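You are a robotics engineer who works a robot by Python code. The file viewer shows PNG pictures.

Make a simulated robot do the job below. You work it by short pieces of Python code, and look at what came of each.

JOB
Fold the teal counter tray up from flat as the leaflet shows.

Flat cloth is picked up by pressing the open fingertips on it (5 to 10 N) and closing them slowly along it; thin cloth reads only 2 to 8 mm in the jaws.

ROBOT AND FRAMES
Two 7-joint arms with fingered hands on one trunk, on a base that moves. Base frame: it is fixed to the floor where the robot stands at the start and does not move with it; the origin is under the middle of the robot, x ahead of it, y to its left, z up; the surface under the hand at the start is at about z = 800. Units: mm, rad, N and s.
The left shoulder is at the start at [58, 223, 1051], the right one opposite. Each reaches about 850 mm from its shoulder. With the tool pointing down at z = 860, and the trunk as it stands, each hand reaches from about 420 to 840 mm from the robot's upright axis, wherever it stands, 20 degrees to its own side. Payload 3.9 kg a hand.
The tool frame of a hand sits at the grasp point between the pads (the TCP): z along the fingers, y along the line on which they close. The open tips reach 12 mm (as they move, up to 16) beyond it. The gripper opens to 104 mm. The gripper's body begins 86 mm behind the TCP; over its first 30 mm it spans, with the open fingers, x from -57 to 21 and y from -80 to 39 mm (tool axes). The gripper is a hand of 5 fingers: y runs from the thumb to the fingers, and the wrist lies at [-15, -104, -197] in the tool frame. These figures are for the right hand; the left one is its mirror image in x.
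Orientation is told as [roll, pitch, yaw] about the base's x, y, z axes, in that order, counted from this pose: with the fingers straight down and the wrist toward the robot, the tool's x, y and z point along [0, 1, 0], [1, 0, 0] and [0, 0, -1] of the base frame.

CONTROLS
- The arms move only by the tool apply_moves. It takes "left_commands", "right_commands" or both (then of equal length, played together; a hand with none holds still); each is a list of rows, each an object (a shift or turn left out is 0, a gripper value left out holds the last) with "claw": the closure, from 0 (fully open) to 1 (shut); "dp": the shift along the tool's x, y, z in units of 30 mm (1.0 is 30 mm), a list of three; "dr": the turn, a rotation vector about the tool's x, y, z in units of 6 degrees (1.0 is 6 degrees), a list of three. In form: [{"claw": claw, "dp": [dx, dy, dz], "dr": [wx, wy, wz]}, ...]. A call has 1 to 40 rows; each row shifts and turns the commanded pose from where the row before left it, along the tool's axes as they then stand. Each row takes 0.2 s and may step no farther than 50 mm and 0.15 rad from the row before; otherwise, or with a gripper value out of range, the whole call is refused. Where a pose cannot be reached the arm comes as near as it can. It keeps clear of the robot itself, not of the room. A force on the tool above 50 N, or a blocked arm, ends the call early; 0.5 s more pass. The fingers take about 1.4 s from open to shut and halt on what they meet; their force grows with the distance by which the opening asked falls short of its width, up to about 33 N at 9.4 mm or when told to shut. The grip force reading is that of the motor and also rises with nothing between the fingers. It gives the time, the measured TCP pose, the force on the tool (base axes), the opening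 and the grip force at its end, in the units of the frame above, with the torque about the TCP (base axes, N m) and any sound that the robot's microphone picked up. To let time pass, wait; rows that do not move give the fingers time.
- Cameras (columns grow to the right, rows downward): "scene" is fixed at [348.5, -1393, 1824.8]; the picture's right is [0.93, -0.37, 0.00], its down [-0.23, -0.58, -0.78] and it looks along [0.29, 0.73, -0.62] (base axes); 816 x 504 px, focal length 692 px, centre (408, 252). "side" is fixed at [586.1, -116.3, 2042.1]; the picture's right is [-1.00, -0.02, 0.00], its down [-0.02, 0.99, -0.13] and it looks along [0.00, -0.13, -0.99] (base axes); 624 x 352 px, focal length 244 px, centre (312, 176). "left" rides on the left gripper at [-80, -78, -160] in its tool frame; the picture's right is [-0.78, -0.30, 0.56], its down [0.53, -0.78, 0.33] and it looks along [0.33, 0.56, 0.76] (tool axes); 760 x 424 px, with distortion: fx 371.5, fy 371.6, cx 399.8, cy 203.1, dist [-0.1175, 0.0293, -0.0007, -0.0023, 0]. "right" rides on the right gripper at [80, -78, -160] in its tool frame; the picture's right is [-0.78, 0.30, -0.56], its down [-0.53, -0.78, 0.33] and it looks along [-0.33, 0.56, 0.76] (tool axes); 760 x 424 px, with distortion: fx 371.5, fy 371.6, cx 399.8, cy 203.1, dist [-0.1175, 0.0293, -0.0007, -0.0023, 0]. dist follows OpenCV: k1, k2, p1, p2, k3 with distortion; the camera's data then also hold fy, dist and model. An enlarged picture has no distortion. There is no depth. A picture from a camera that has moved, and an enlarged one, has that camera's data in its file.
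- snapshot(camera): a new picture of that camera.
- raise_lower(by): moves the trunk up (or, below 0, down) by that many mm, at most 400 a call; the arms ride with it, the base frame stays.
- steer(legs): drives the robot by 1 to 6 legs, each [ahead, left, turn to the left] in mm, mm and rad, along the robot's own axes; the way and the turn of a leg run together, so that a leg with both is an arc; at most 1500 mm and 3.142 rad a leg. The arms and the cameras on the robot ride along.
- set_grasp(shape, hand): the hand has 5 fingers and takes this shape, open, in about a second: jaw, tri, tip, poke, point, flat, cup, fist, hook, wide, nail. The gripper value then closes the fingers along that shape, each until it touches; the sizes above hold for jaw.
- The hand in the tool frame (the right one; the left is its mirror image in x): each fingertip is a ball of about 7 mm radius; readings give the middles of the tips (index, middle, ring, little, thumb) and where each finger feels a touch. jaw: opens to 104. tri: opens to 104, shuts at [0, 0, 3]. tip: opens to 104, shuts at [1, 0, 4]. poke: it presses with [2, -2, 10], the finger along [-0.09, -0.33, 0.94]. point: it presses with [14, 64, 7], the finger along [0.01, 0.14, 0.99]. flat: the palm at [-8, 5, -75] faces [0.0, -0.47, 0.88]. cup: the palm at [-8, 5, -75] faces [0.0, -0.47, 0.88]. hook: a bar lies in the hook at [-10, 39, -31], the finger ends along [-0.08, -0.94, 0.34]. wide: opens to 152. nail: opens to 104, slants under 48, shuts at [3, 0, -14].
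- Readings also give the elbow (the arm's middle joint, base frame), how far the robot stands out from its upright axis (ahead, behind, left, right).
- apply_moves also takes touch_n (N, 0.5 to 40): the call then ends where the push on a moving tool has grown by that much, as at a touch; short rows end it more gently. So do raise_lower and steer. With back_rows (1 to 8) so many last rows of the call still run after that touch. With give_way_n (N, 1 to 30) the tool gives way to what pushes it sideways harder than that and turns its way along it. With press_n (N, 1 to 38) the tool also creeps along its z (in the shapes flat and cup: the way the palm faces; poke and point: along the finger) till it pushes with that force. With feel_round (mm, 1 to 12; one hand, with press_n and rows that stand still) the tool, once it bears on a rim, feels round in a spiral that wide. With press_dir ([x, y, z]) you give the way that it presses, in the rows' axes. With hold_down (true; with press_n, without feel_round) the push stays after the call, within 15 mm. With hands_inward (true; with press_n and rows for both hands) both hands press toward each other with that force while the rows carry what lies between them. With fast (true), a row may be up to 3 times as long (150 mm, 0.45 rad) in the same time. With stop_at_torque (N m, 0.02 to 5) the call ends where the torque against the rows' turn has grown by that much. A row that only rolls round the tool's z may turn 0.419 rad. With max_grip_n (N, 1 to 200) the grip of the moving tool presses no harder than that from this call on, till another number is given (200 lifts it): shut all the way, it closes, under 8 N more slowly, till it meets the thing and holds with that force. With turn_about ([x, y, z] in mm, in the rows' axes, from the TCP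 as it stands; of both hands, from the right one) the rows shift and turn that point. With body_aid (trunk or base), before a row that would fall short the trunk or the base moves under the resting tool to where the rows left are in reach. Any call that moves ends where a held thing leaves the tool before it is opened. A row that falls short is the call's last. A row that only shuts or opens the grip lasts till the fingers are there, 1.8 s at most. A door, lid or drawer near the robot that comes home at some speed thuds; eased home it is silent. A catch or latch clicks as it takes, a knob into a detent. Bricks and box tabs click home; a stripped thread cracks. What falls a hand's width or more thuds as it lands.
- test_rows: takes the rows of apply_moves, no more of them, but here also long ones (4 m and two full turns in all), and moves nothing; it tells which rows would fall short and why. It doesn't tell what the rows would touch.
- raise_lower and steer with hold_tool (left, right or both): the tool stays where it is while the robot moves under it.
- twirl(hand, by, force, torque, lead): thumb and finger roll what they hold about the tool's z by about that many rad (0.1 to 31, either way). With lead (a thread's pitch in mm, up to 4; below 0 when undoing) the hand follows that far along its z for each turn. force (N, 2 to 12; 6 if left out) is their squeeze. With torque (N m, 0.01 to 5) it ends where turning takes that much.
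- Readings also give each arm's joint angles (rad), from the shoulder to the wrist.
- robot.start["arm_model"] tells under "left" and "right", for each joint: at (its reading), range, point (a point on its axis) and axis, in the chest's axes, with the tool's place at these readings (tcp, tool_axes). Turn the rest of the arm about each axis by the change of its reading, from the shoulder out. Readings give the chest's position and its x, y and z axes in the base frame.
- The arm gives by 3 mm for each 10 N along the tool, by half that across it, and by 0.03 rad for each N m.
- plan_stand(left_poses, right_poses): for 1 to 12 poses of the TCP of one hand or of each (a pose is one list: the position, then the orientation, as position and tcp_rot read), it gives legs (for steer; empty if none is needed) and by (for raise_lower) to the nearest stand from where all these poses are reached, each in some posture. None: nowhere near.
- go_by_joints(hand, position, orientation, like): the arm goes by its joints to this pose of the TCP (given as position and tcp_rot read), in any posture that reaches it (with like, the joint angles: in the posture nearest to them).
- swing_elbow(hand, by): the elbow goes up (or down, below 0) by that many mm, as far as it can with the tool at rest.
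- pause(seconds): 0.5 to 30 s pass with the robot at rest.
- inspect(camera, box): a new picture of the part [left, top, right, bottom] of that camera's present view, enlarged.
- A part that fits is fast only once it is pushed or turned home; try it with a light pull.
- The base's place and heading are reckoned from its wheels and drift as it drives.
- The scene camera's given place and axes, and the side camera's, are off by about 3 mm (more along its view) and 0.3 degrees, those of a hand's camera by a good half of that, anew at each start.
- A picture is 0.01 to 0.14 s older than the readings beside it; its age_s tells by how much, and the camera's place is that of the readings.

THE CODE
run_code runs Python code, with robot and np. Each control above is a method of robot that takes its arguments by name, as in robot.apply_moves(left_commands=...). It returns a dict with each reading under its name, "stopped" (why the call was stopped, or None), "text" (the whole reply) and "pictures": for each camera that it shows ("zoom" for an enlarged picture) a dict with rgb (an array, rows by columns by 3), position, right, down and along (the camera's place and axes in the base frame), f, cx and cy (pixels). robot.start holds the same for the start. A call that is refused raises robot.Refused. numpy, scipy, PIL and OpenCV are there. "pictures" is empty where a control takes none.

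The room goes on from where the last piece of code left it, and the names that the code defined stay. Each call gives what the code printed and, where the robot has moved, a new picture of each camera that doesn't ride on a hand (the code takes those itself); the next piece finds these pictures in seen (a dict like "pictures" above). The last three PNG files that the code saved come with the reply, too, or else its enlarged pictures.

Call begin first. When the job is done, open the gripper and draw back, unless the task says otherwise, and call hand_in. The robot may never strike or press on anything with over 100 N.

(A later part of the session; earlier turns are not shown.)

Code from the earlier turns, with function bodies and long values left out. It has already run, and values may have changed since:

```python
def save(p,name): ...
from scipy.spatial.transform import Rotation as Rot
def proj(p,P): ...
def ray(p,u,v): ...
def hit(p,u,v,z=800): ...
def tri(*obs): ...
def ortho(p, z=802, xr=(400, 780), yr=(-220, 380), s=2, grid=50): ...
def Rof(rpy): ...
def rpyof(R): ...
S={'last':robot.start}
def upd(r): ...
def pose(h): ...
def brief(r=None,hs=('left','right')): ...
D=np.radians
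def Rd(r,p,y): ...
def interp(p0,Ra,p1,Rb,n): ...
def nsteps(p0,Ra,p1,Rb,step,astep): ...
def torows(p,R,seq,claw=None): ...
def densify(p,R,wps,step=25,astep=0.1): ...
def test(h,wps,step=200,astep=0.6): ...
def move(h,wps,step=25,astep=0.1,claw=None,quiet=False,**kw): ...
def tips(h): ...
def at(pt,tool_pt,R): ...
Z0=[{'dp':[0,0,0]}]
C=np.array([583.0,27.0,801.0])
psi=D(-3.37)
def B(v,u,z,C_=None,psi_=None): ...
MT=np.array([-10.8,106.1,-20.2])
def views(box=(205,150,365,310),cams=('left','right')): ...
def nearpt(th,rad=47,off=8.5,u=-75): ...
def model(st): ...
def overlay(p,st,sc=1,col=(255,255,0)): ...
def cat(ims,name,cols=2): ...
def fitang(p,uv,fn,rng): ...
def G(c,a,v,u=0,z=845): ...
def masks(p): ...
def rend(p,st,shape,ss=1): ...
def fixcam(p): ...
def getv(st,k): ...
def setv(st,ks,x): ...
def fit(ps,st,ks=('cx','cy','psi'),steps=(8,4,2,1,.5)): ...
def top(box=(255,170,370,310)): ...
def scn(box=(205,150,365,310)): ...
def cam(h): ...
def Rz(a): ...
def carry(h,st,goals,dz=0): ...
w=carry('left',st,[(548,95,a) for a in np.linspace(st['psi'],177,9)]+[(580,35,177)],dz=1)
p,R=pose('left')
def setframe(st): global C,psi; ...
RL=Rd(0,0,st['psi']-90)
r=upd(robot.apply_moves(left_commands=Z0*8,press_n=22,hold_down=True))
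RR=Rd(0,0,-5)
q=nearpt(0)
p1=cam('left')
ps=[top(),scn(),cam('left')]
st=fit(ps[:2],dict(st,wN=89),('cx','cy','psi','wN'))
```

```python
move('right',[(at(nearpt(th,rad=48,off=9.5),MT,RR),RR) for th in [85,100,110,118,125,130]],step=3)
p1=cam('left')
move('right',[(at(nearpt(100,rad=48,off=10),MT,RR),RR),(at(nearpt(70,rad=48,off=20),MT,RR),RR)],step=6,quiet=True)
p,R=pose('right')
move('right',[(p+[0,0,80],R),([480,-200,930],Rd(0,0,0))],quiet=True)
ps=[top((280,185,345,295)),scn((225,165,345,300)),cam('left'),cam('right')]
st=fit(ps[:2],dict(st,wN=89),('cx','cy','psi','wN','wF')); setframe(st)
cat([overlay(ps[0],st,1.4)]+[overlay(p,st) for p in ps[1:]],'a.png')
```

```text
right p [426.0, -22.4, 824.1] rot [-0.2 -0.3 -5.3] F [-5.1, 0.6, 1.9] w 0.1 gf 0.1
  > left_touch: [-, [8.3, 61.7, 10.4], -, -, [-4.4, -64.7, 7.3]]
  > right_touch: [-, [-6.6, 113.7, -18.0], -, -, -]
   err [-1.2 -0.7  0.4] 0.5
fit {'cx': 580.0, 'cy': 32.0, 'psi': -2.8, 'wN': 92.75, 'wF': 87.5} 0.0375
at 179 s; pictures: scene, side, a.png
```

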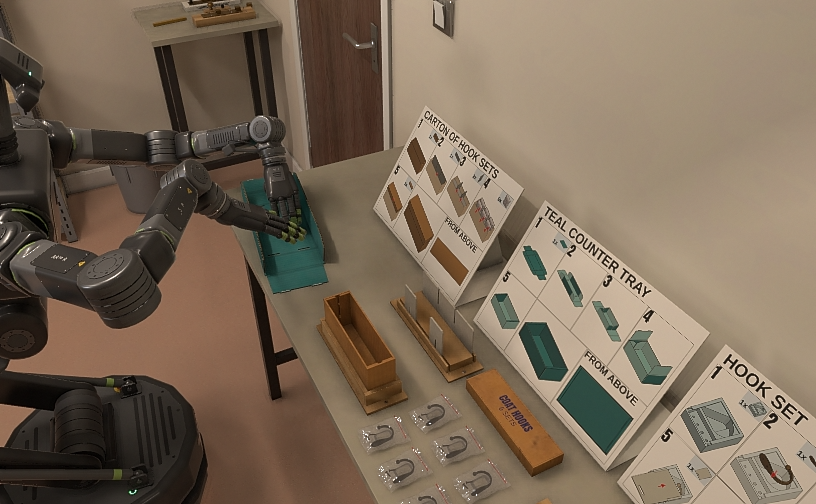

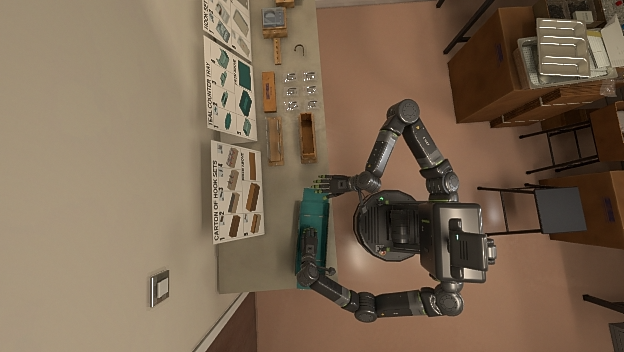

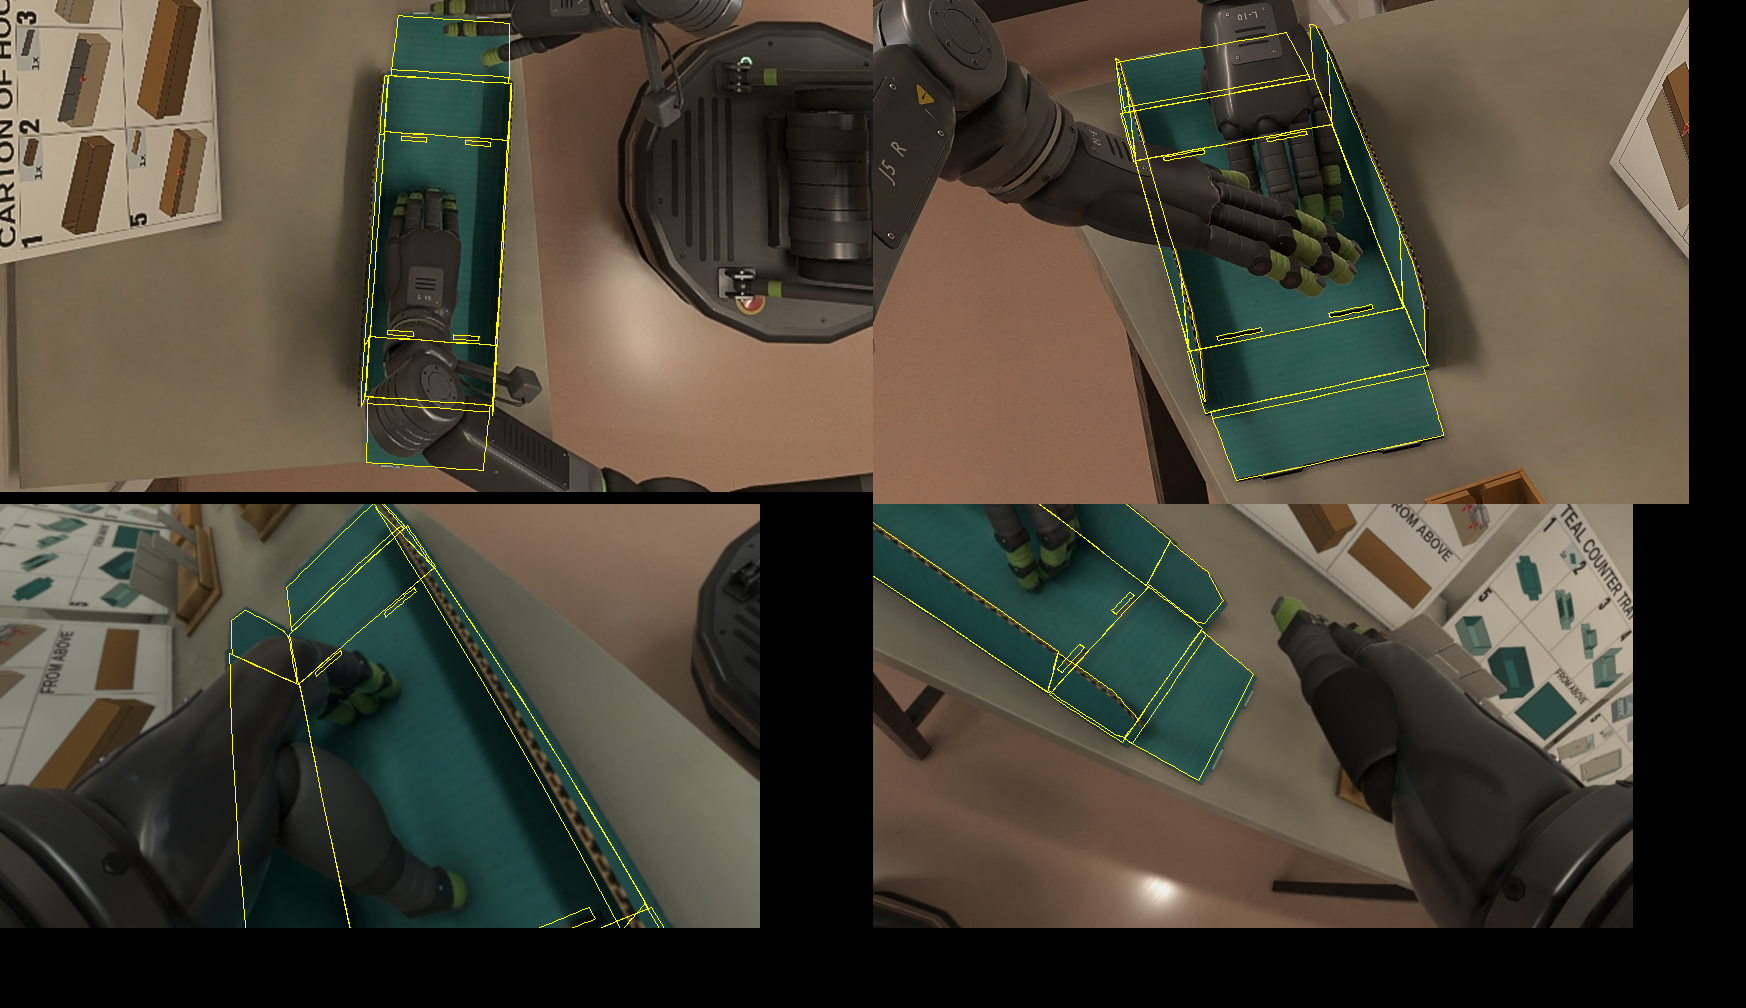

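```python
upd(robot.set_grasp(shape='point',hand='right')); upd(robot.pause(seconds=0.7)); print(S['last']['right_fingertips'])
IT=np.array(S['last']['right_fingertips'][0])
def earpt(s,q,e,r=38,off=8.5,z=42):
    t=D(e); return B(s*(69-r*np.sin(t)+off*np.cos(t)), q*(109+r*np.cos(t)+off*np.sin(t)), z)
for yw in (30,60,85):
  for pit in (10,20):
    RE=Rd(0,pit,yw)
    w=[(at(earpt(1,-1,0,off=20,z=110),IT,RE),RE)]+[(at(earpt(1,-1,e),IT,RE),RE) for e in (0,60,122)]+[(at(earpt(-1,-1,e),IT,RE),RE) for e in (0,60,122)]
    print(yw,pit,test('right',w).split('\n')[0])
```

```text
[[13.5, 57.9, 3.0], [-10.1, -7.0, -57.9], [-24.8, -8.7, -61.5], [-36.9, -8.7, -66.4], [17.6, 30.1, -26.1]]
30 10 every row is in reach
30 20 every row is in reach
60 10 every row is in reach
60 20 every row is in reach
85 10 every row is in reach
85 20 every row is in reach
at 183 s; pictures: scene, side
```

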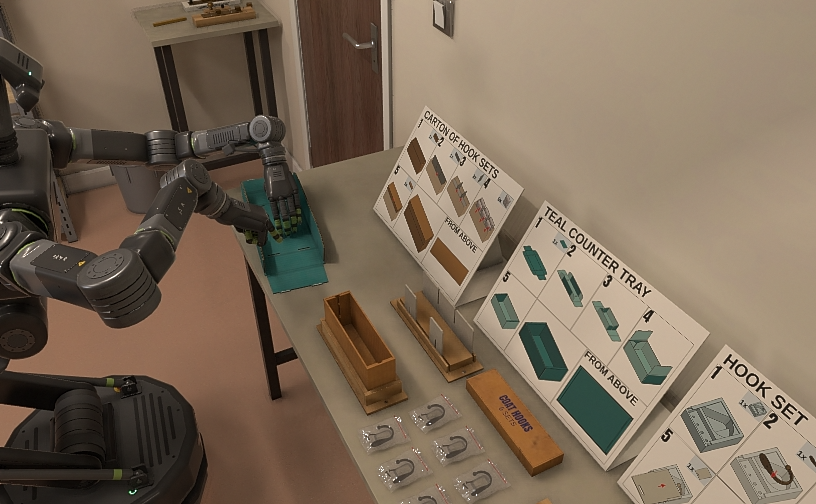

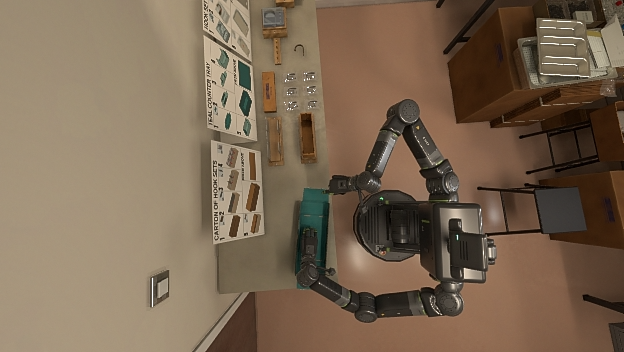

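```python
RE=Rd(0,12,80)
move('right',[(at(earpt(1,-1,0,off=22,z=120),IT,RE),RE)],quiet=True)
move('right',[(at(earpt(1,-1,0,off=22,z=40),IT,RE),RE)],step=10)
p0=cam('right')
move('right',[(at(earpt(1,-1,e,z=40),IT,RE),RE) for e in (0,15,30,45,60)],step=4)
ps=[top((280,185,345,295)),scn((225,165,345,300)),cam('left'),cam('right')]
s1=dict(st,eFR=60)
cat([overlay(ps[0],s1,1.4)]+[overlay(p,s1) for p in ps[1:]],'a.png')
```

```text
right p [665.6, -177.3, 855.4] rot [-0.1 12.  79.8] F [0.6, 0.9, -0.4] w 0.1 gf 0.0
  > left_touch: [-, [8.1, 62.6, 11.4], -, -, [-4.8, -62.8, 8.2]]
   err [-1.7 -0.5 -0.6] 0.2
right p [624.3, -167.2, 859.6] rot [-0.9 11.6 78.1] F [11.2, -9.2, 5.6] w 95.8 gf 0.1
  > left_touch: [-, [7.3, 61.9, 12.3], -, [50.7, 36.3, -47.3], [-5.3, -63.2, 7.6]]
  > right_touch: [[12.5, 62.5, 7.8], -, -, -, -]
   err [ 7.1 -4.5  3.6] 2.0
at 196 s; pictures: scene, side, a.png
```

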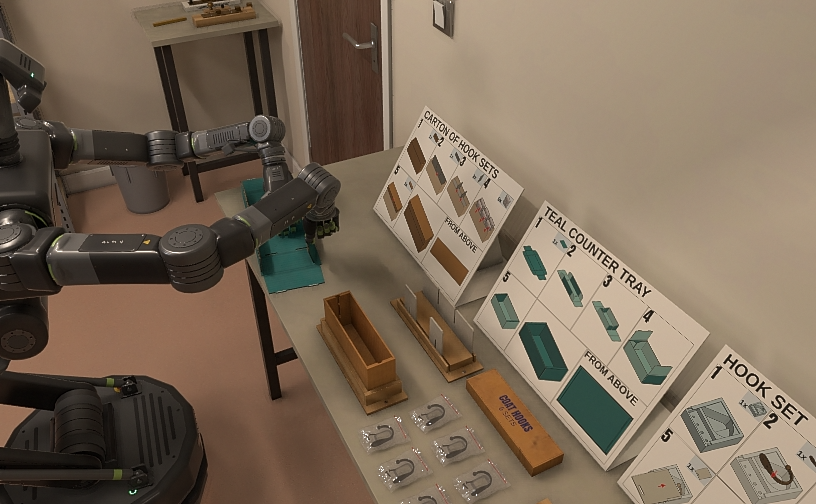

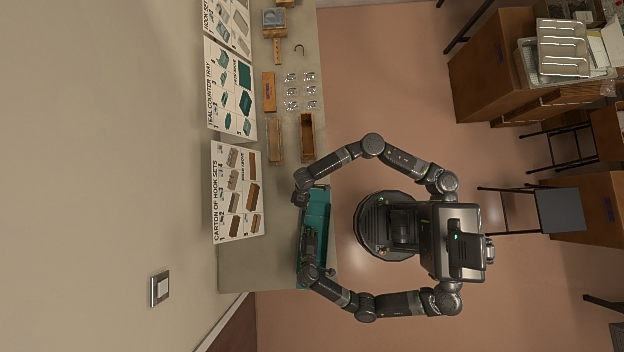

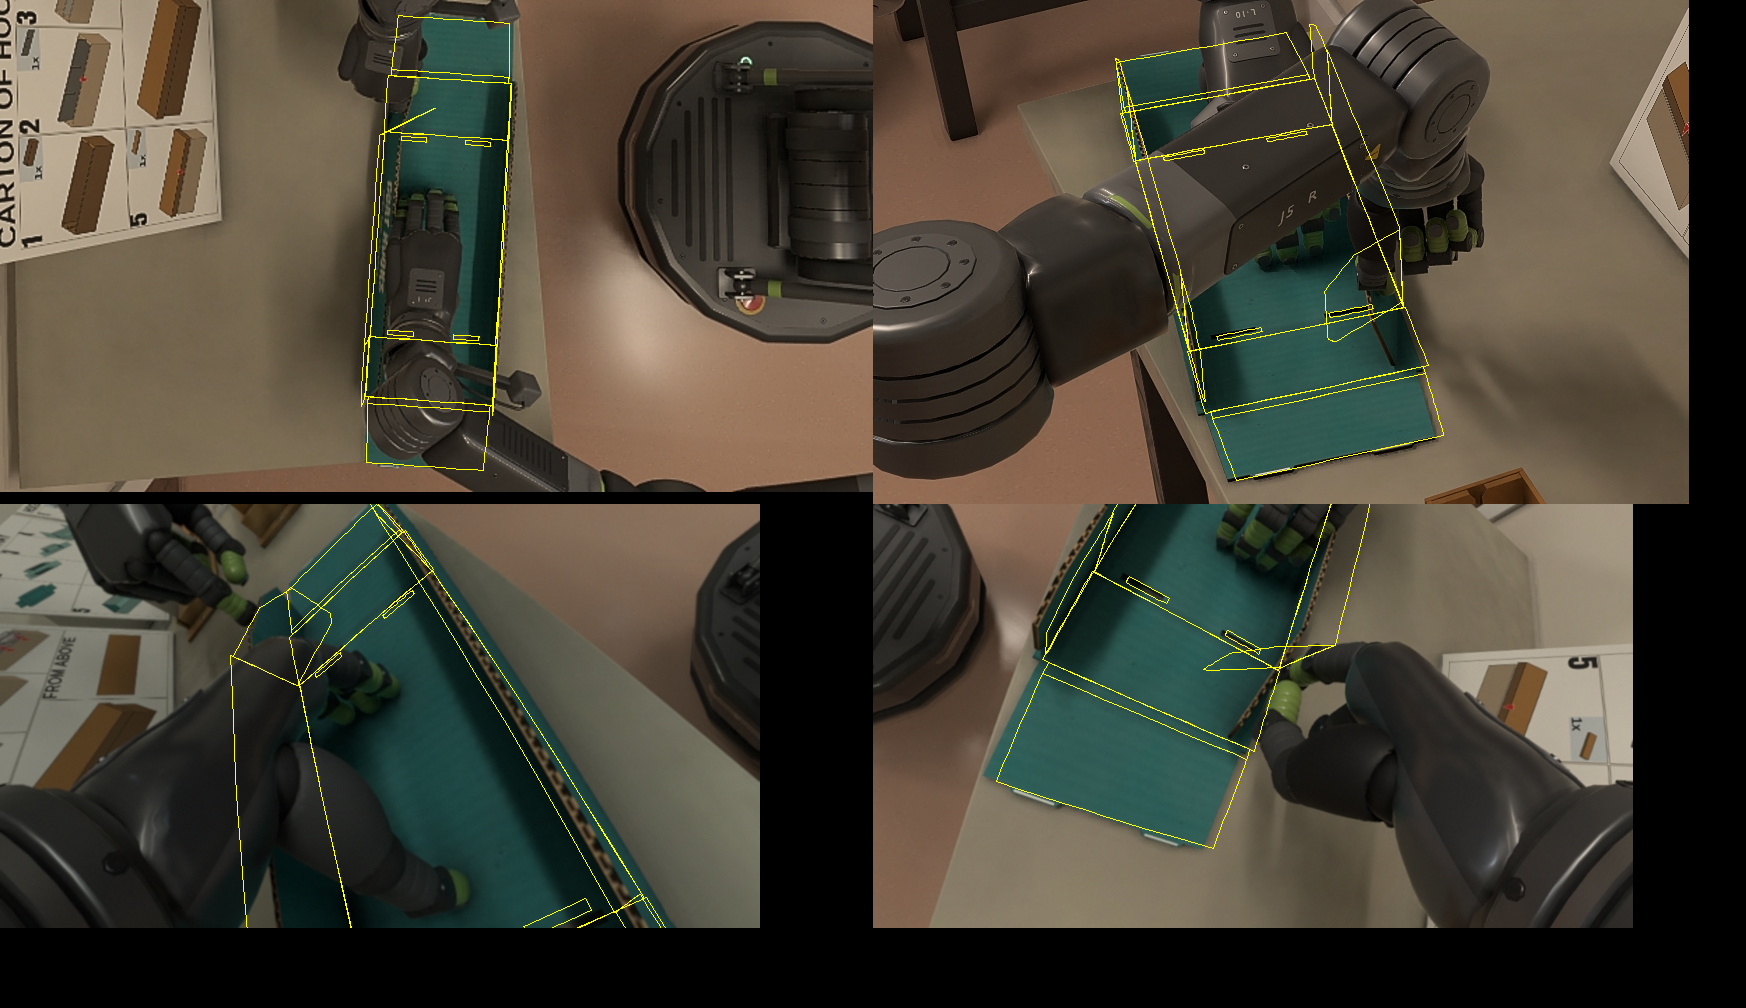

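```python
move('right',[(at(earpt(1,-1,e,z=40),IT,RE),RE) for e in (30,10,0)]+[(at(earpt(1,-1,0,off=22,z=42),IT,RE),RE)],step=5)
brief(hs=('left',))
ps=[top((280,185,345,295)),scn((225,165,345,300)),cam('left'),cam('right')]
st=fit(ps[:2],st,('cx','cy','psi','wN','wF')); setframe(st)
cat([overlay(ps[0],st,1.4)]+[overlay(p,st) for p in ps[1:]],'a.png')
```

```text
right p [660.7, -170.3, 853.6] rot [ 1.  12.5 82. ] F [0.0, 1.0, 0.6] w 95.8 gf 0.1
  > left_touch: [-, [8.1, 62.5, 10.9], -, -, [-5.2, -62.4, 7.2]]
   err [-6.6  6.5 -4.4] 2.1
left p [578.6, 51.4, 812.2] rot [  0.7  -1.3 -94.3] F [-3.2, 1.2, 21.7] w 91.0 gf 0.1
  > left_touch: [-, [8.1, 62.5, 10.9], -, -, [-5.2, -62.4, 7.2]]
fit {'cx': 577.0, 'cy': 32.5, 'psi': -4.4, 'wN': 115.25, 'wF': 91.25} 0.0681
at 201 s; pictures: scene, side, a.png
```

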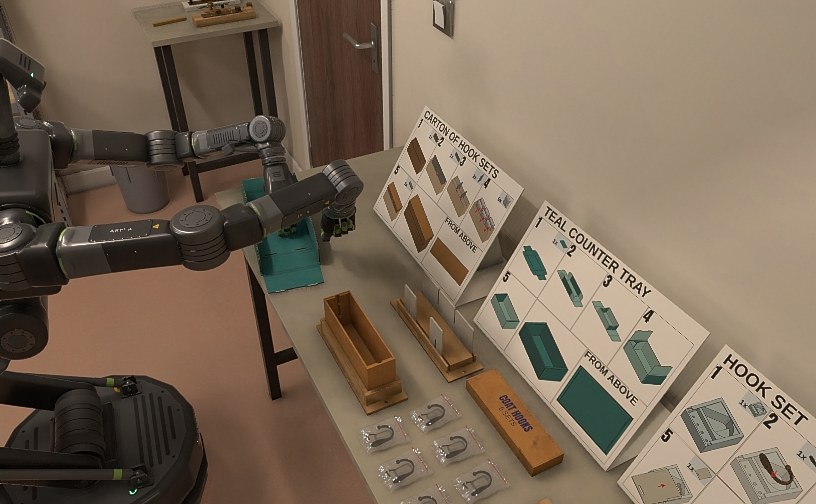

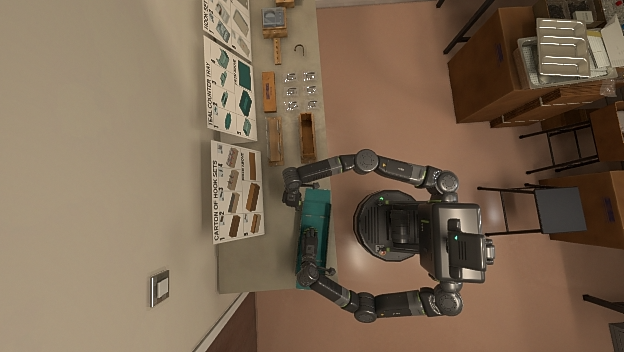

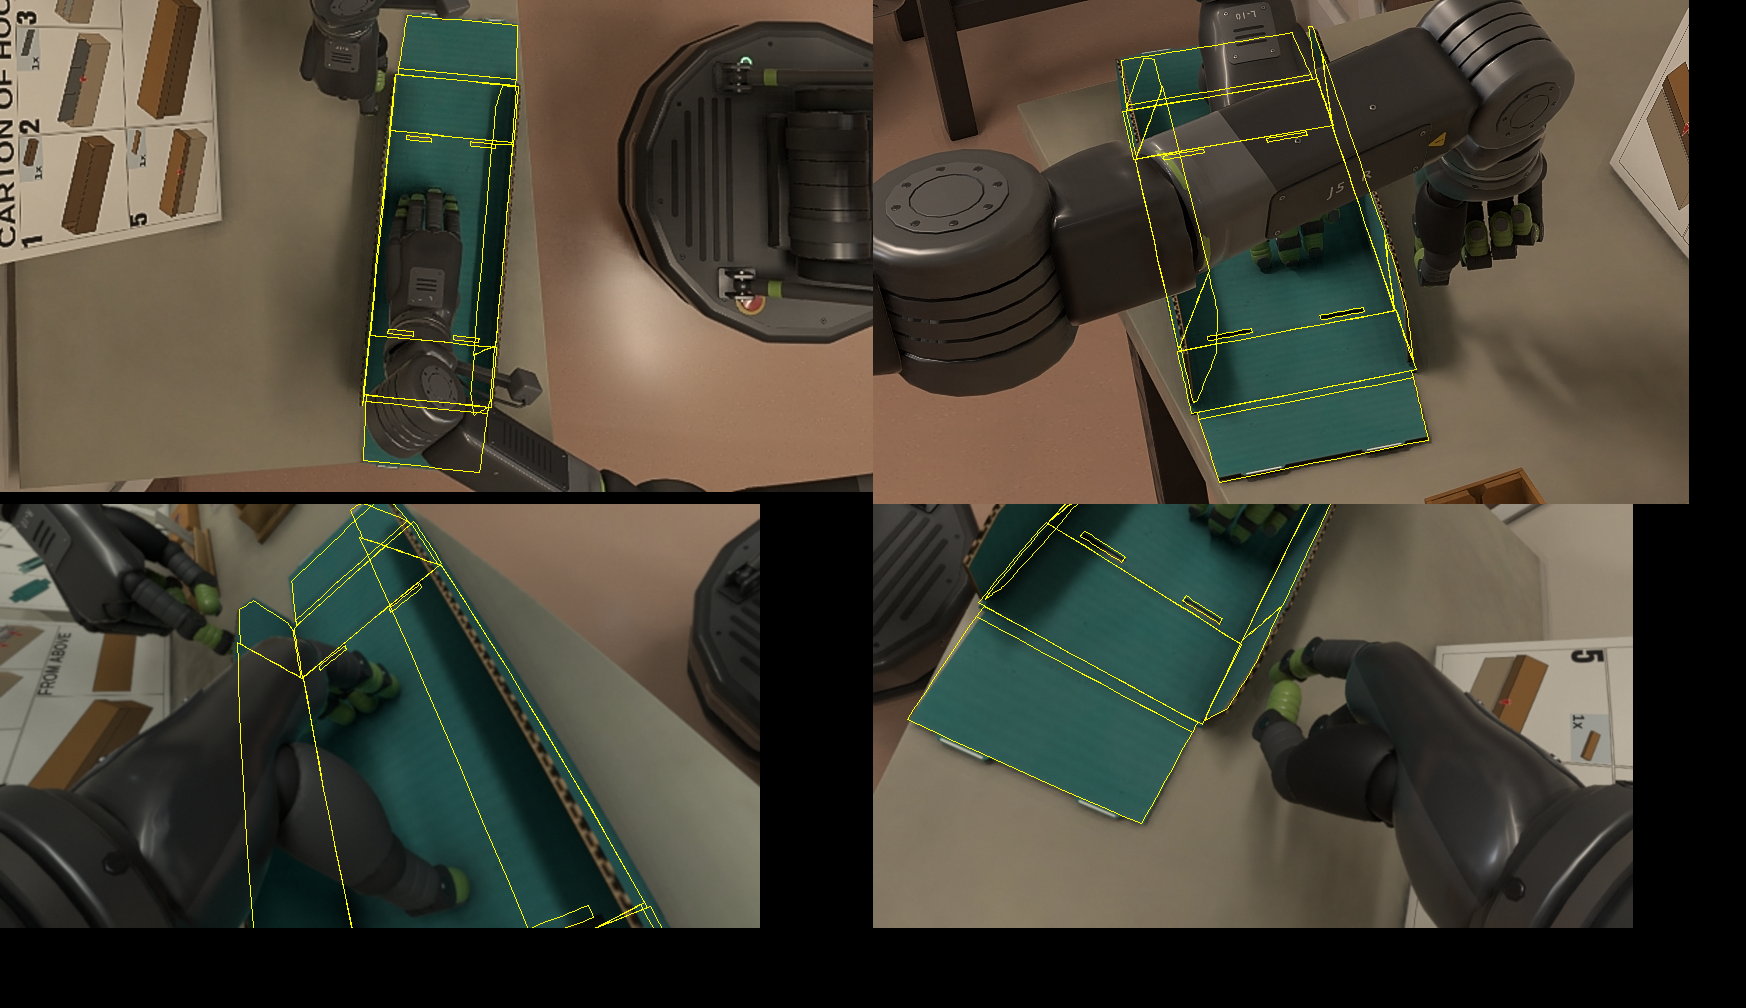

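```python
CMD={}
def move(h,wps,step=25,astep=0.1,claw=None,quiet=False,sync=True,**kw):
    p,R=pose(h) if (sync or CMD.get(h) is None) else CMD[h]
    seq=densify(p,R,wps,step,astep); rows=torows(p,R,seq,claw)
    for i in range(0,len(rows),40):
        r=upd(robot.apply_moves(**{h+'_commands':rows[i:i+40]},**kw))
        if r['stopped']: break
    CMD[h]=None if r['stopped'] else (seq[-1][0],seq[-1][1])
    if not quiet or r['stopped']:
        brief(r,(h,)); print('   err',np.round(pose(h)[0]-seq[-1][0],1),round(np.degrees(Rot.from_matrix(pose(h)[1].T@seq[-1][1]).magnitude()),1))
    return r
def Binv(P):
    d=np.asarray(P)-C; return np.stack([d[...,0]*np.cos(psi)+d[...,1]*np.sin(psi),-d[...,0]*np.sin(psi)+d[...,1]*np.cos(psi),d[...,2]],-1).round(1)
def release(h,up=12):
    p,R=pose(h); move(h,[(p+[0,0,up+6],R)],step=5,quiet=True)
def hold(h,v,u,R,n=18,claw=None):
    move(h,[(B(v,u,22),R)],step=8,quiet=True,claw=claw)
    p,_=pose(h); q=B(v,u,8)
    r=upd(robot.apply_moves(**{h+'_commands':torows(p,pose(h)[1],densify(p,pose(h)[1],[(q,R)],2))},touch_n=3))
    r=upd(robot.apply_moves(**{h+'_commands':Z0*8},press_n=n,hold_down=True)); CMD[h]=None; brief(r,(h,)); print('   in tray frame',Binv(pose(h)[0]))
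st=dict(st,wN=91,wF=89); 
print(Binv(pose('left')[0]))
move('right',[(at(earpt(1,-1,0,r=50,off=22,z=40),IT,RE),RE)],quiet=True)
release('left')
RL=Rd(0,0,st['psi']-90)
hold('left',15,20,RL)
ps=[top((280,185,345,295)),scn((225,165,345,300)),cam('left'),cam('right')]
st=fit(ps[:2],st); setframe(st)
cat([overlay(ps[0],st,1.4)]+[overlay(p,st) for p in ps[1:]],'a.png')
```

```text
[ 0.1 19.  11.2]
left p [593.7, 50.4, 812.1] rot [  0.7  -1.8 -94.4] F [-0.3, 3.9, 18.8] w 101.4 gf 0.3
  > left_touch: [-, [8.3, 61.5, 11.0], -, -, [0.2, -60.0, 8.2]]
   in tray frame [15.3 19.1 11.1]
fit {'cx': 577.0, 'cy': 32.5, 'psi': -4.4} 0.0739
at 210 s; pictures: scene, side, a.png
```

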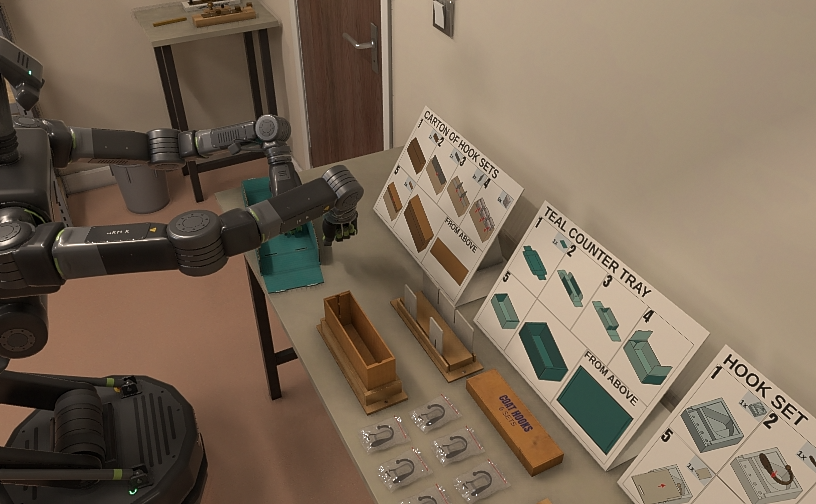

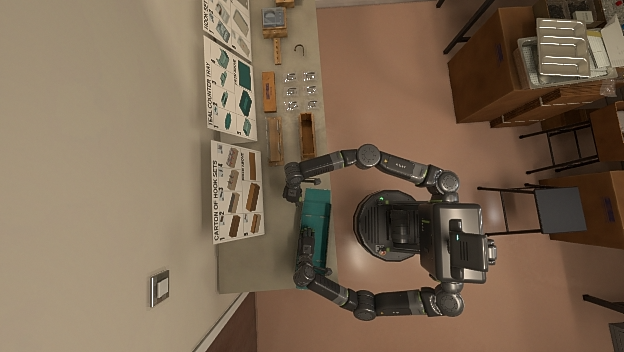

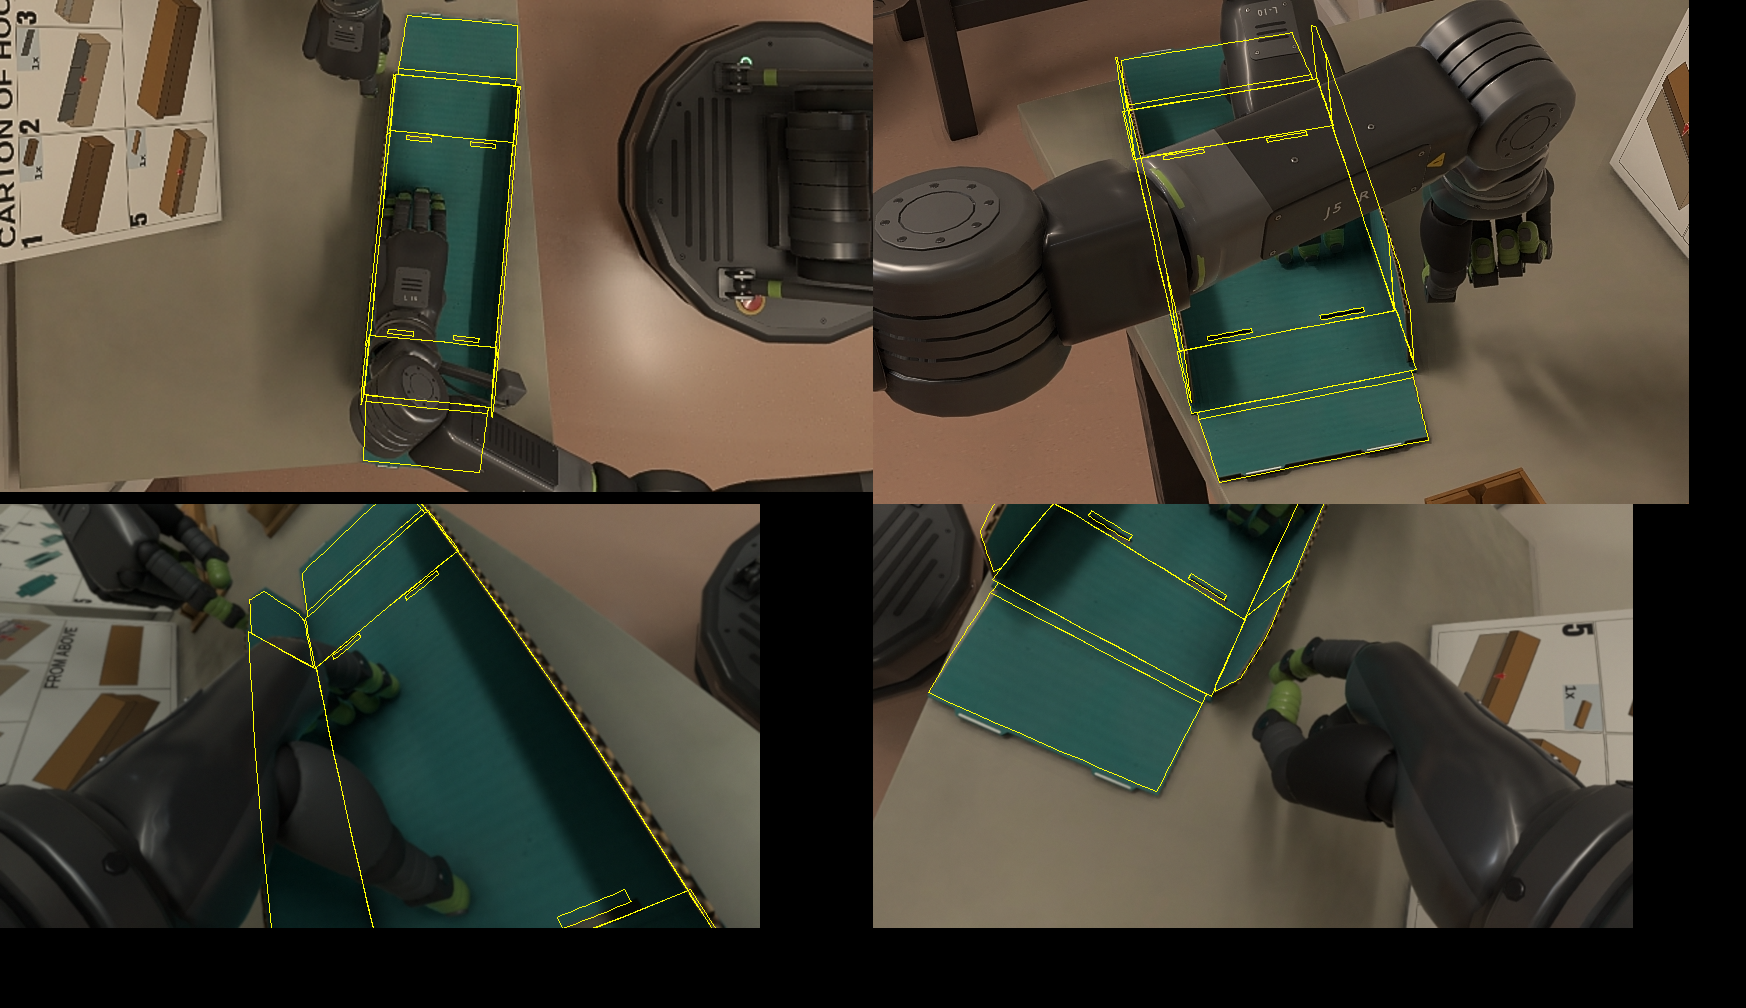

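```python
for e in (0,12,25,45):
    r=move('right',[(at(earpt(1,-1,e,r=50,z=37),IT,RE),RE)],step=3,touch_n=5,sync=(e==0))
    if r['stopped']: break
ps=[top((280,185,345,295)),scn((225,165,345,300)),cam('left'),cam('right')]
s1=dict(st,eFR=e)
cat([overlay(p,s1) for p in ps[2:]],'a.png')
```

```text
right p [646.3, -189.9, 853.5] rot [ 0.1 12.1 80. ] F [-0.1, 0.4, -0.7] w 95.8 gf 0.2
  > left_touch: [-, [8.7, 62.3, 11.3], -, -, [0.8, -59.5, 8.4]]
   err [ 0.7 -0.4  0.5] 0.1
right p [636.1, -188.2, 852.7] rot [ 0.1 12.  80. ] F [1.8, -0.2, -1.1] w 0.0 gf 0.0
  > left_touch: [-, [7.9, 63.7, 10.9], -, -, [-3.0, -61.7, 7.8]]
  > right_touch: [[20.6, 59.8, -16.1], -, -, -, -]
   err [ 1.1  1.1 -0.3] 0.1
right p [624.6, -186.9, 852.2] rot [ 0.1 12.  79.9] F [1.5, 0.8, 0.5] w 0.0 gf 0.0
  > left_touch: [-, [7.7, 61.9, 11.4], -, [51.5, 37.9, -50.0], [-1.9, -63.3, 8.7]]
  > right_touch: [[20.9, 63.7, -17.9], -, -, -, -]
   err [ 0.7 -0.2 -0.8] 0.2
right p [608.4, -178.1, 852.8] rot [ 0.1 12.1 80. ] F [0.3, -1.8, -0.2] w 95.7 gf 0.0
  > left_touch: [-, [7.7, 62.7, 12.4], -, [53.2, 39.7, -49.7], [-4.3, -63.5, 8.1]]
  > right_touch: [[19.5, 63.7, -17.7], -, -, -, -]
   err [-0.2 -0.1 -0.2] 0.1
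at 217 s; pictures: scene, side, a.png
```

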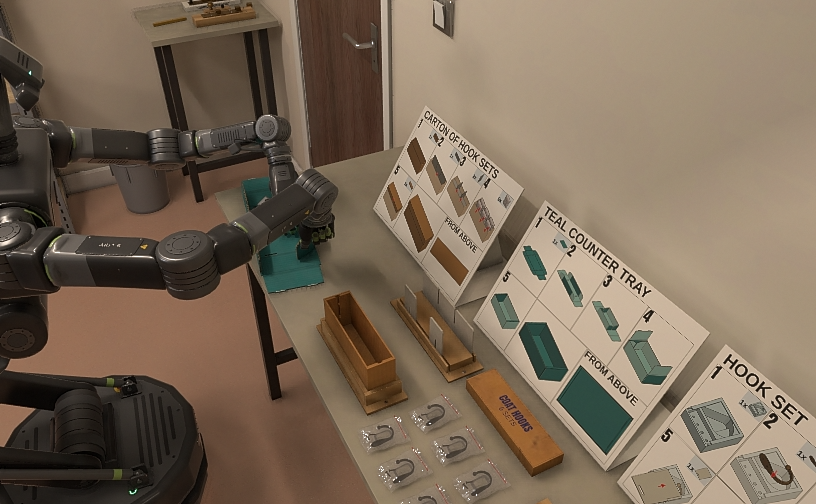

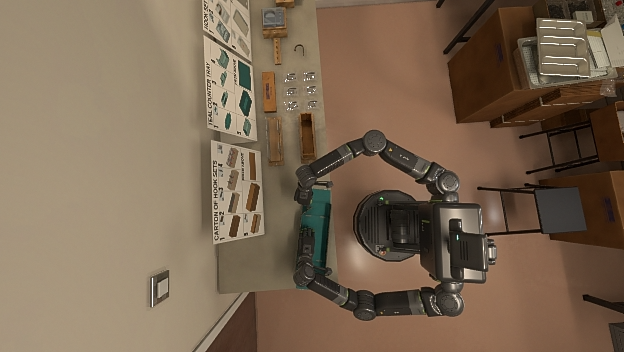

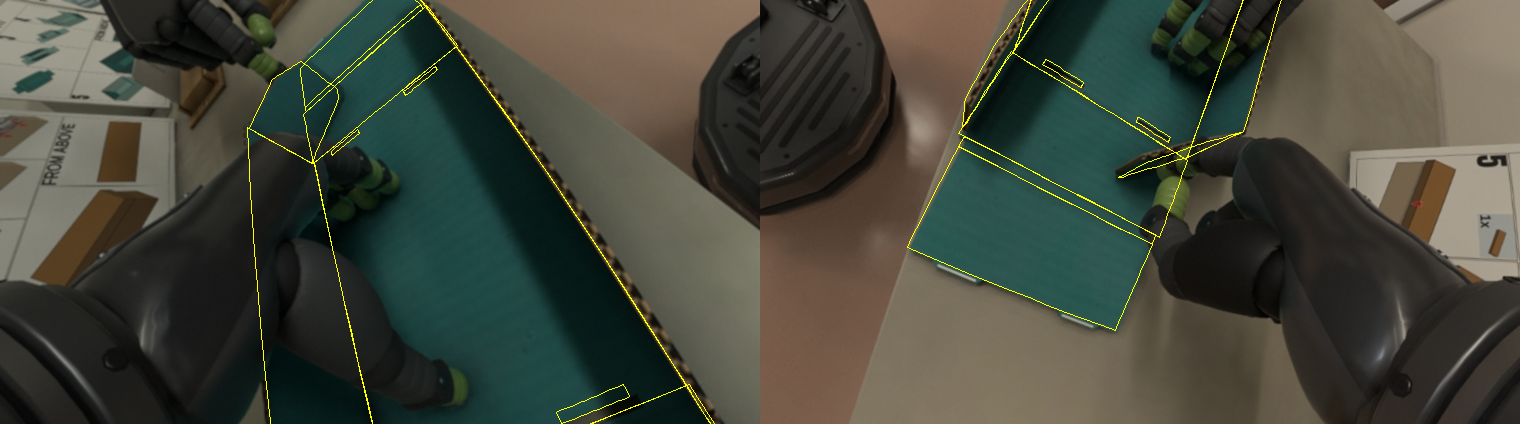

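```python
r=move('right',[(at(earpt(1,-1,e,r=49,z=37),IT,RE),RE) for e in (55,65,75,85,95,105,112,118)],step=4,touch_n=5,sync=False)
p1=[cam('left'),cam('right')]
move('right',[(at(earpt(1,-1,e,r=49,z=38),IT,RE),RE) for e in (100,80,60)],step=8,sync=False,quiet=True)
move('right',[(at(earpt(1,-1,55,r=49,z=85),IT,RE),RE)],sync=False,quiet=True)
ps=[cam('left'),cam('right')]
cat([overlay(p,dict(st,eFR=118)) for p in p1]+[overlay(p,dict(st,eFR=85)) for p in ps],'a.png')
```

```text
right p [595.6, -120.1, 852.5] rot [ 0.1 12.  80.1] F [0.2, -0.7, 0.4] w 95.7 gf 0.0
  > left_touch: [-, [7.5, 62.1, 10.8], -, -, [-4.4, -62.7, 7.5]]
  > right_touch: [[8.2, 66.6, -16.4], -, -, -, -]
   err [ 0.5 -0.2 -0.5] 0.1
at 227 s; pictures: scene, side, a.png
```

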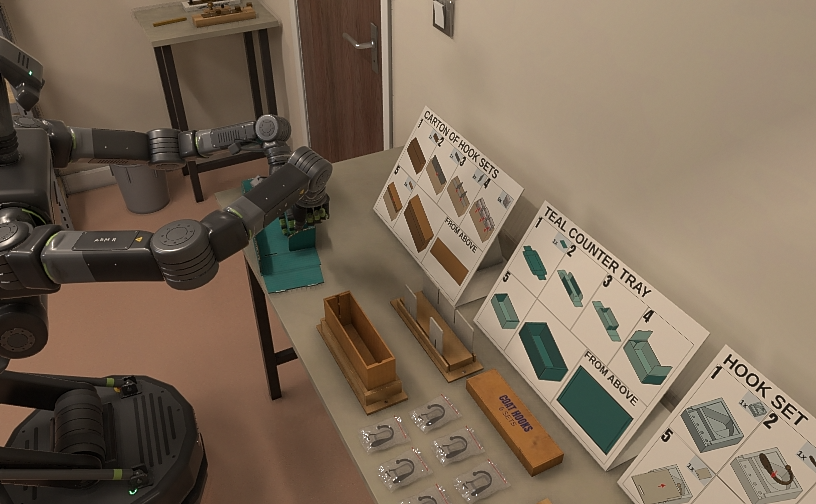

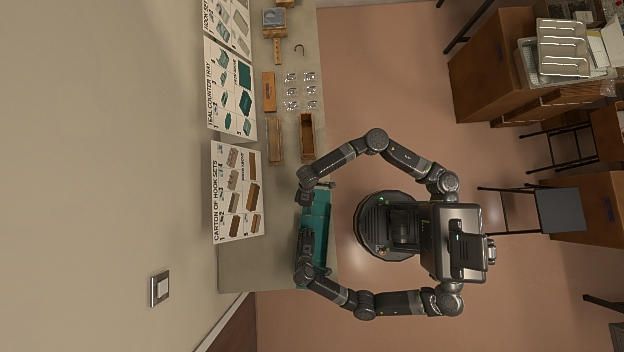

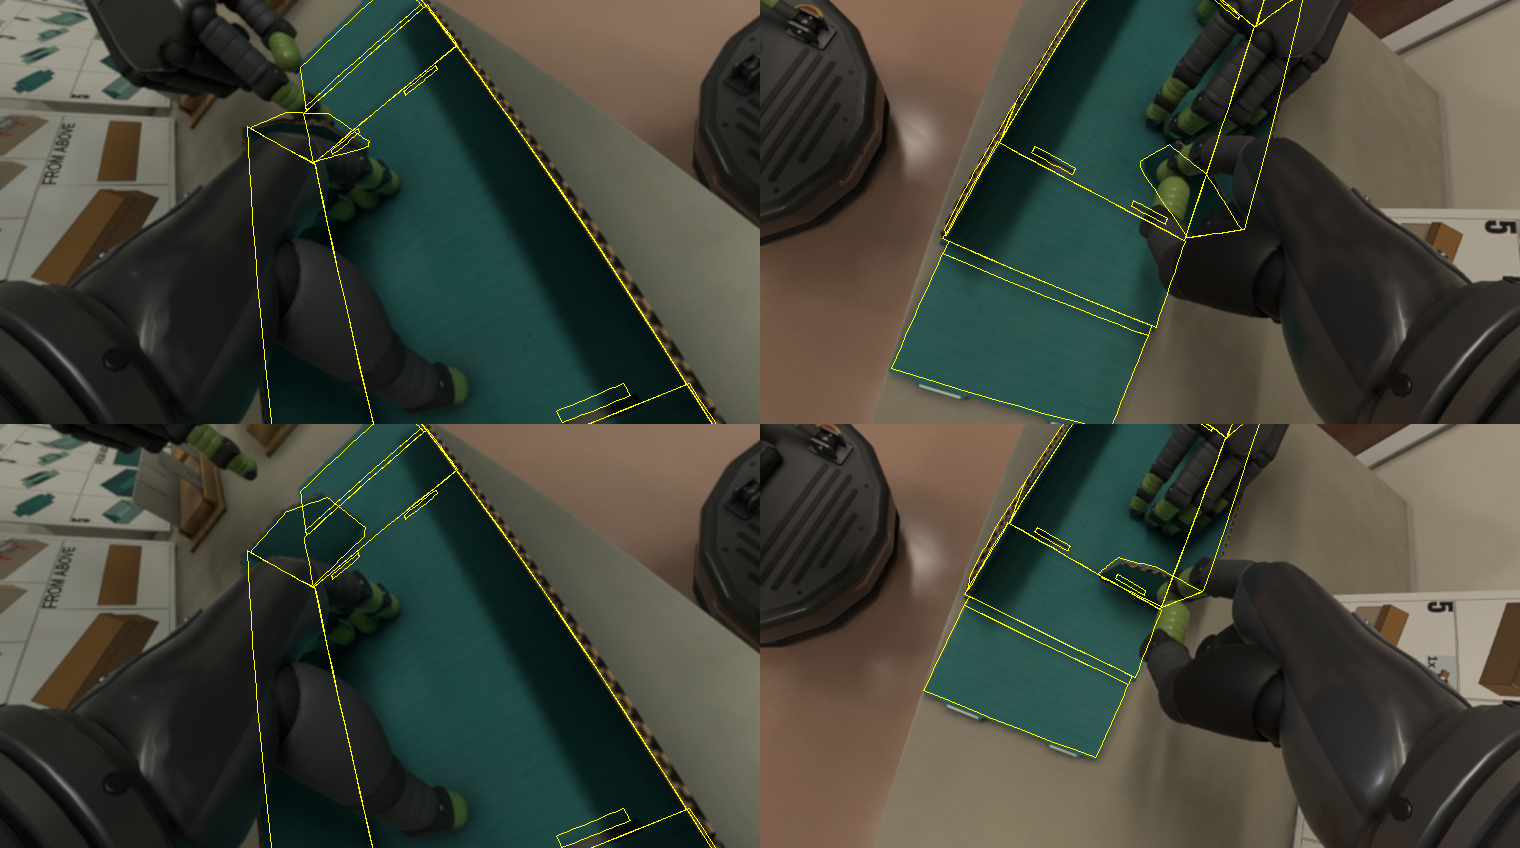

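```python
st['eFR']=84
move('right',[(at(earpt(-1,-1,0,r=50,off=22,z=90),IT,RE),RE)],quiet=True)
release('left')
hold('left',-46,20,RL)
ps=[top((280,185,345,295)),scn((225,165,345,300))]
st=fit(ps[:2],st); setframe(st)
move('right',[(at(earpt(-1,-1,0,r=50,off=22,z=37),IT,RE),RE)],step=10,quiet=True)
for e in (0,12,25,45):
    r=move('right',[(at(earpt(-1,-1,e,r=50,z=37),IT,RE),RE)],step=3,touch_n=5,sync=(e==0))
    if r['stopped']: break
ps=[cam('left'),cam('right')]
cat([overlay(p,dict(st,eNR=e)) for p in ps],'a.png')
```

```text
left p [532.9, 57.2, 812.0] rot [  0.6  -1.7 -94.7] F [-0.2, 3.2, 19.7] w 101.4 gf 0.1
  > left_touch: [-, [9.0, 62.3, 11.1], -, -, [0.3, -60.0, 7.8]]
   in tray frame [-45.9  21.2  11. ]
fit {'cx': 578.0, 'cy': 33.0, 'psi': -4.4} 0.0262
right p [491.0, -178.5, 852.5] rot [-0.1 11.9 80.1] F [-0.2, 0.0, -0.7] w 95.7 gf 0.1
  > left_touch: [-, [8.0, 61.8, 12.0], -, -, [-2.8, -62.3, 7.7]]
   err [-1.1 -1.4 -0.5] 0.2
right p [501.4, -179.8, 853.2] rot [-0.1 11.9 80.2] F [-0.3, -0.1, -0.5] w 0.0 gf 0.1
  > left_touch: [-, [8.2, 62.4, 12.4], -, -, [-1.8, -60.8, 7.8]]
  > right_touch: [[6.7, 63.4, -16.0], -, -, -, -]
   err [-1.2 -1.2  0.2] 0.2
right p [511.8, -178.1, 853.6] rot [-0.1 12.  80.2] F [-2.3, 0.2, 0.4] w 0.0 gf 0.0
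  > left_touch: [[-17.2, 40.4, -50.3], [8.1, 61.5, 11.1], -, -, [-1.5, -60.5, 7.6]]
  > right_touch: [[8.3, 63.2, -16.5], -, -, -, -]
   err [-2.2 -0.4  0.6] 0.2
right p [516.4, -176.4, 853.6] rot [ 0.5 11.9 80.8] F [-3.2, -2.8, -0.2] w 96.1 gf 0.1
STOPPED stopped in row 4 (right hand): the force on the tool changed by as much as was asked; the commanded pose now lies on the row's line, as far along as the tool got
  > left_touch: [[-6.2, 49.5, 10.9], [8.7, 62.7, 12.3], -, -, [-3.0, -60.4, 8.4]]
  > right_touch: [[6.4, 63.5, -16.4], -, -, -, -]
   err [-14.1  -5.    0.6] 0.9
at 246 s; pictures: scene, side, a.png
```

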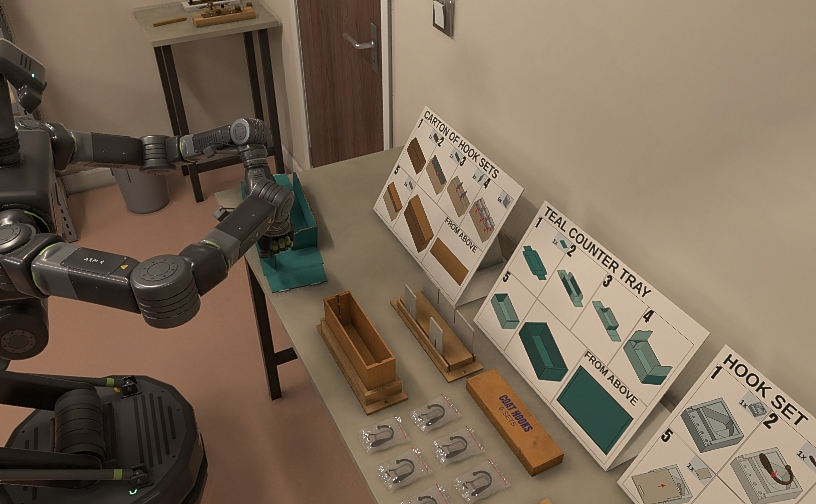

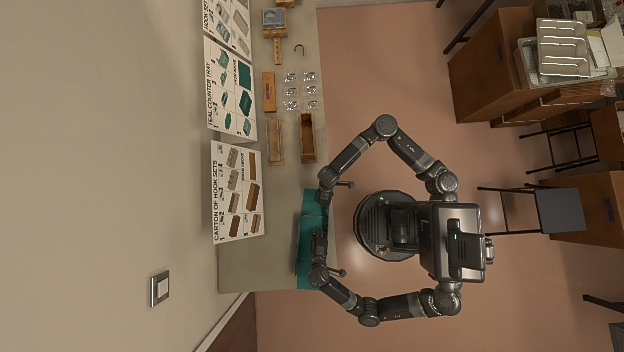

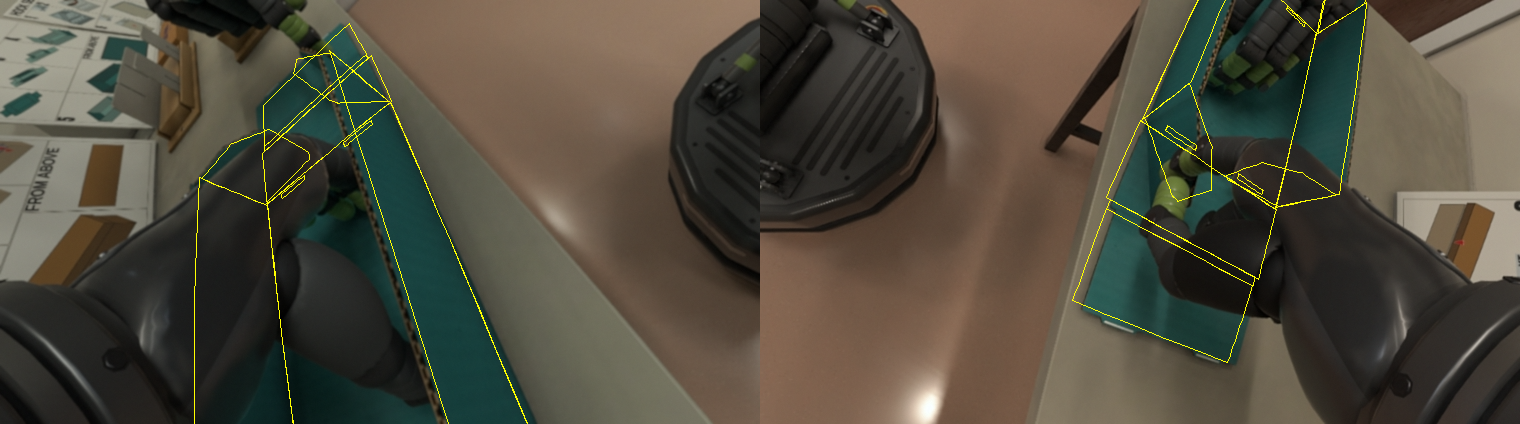

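```python
move('right',[(at(earpt(-1,-1,8,r=50,z=37),IT,RE),RE),(at(earpt(-1,-1,0,r=50,off=20,z=37),IT,RE),RE)],step=5,quiet=True)
release('left')
ps=[top((280,185,345,295)),scn((225,165,345,300))]
st=fit(ps[:2],st); setframe(st)
def lean(a,R): # turn about the tray's long axis; top goes to +v for a>0
    return Rot.from_rotvec(D(a)*np.array([-np.sin(psi),np.cos(psi),0])).as_matrix()@R
RL=Rd(0,0,st['psi']-90)
hold('left',-48,20,lean(-7,RL),n=20)
ps=[top((280,185,345,295)),scn((225,165,345,300)),cam('left'),cam('right')]
st=fit(ps[:2],st); setframe(st)
cat([overlay(ps[0],st,1.4)]+[overlay(p,st) for p in ps[1:]],'a.png')
```

```text
fit {'cx': 580.5, 'cy': 33.5, 'psi': -3.2} 0.0458
left p [534.8, 54.4, 811.3] rot [  7.3  -1.6 -93.9] F [-3.8, 5.5, 18.9] w 101.3 gf 0.1
  > left_touch: [-, [5.1, 60.7, 11.5], -, -, [-0.9, -59.7, 6.6]]
   in tray frame [-46.8  18.3  10.3]
fit {'cx': 580.5, 'cy': 33.5, 'psi': -3.2} 0.045
at 257 s; pictures: scene, side, a.png
```

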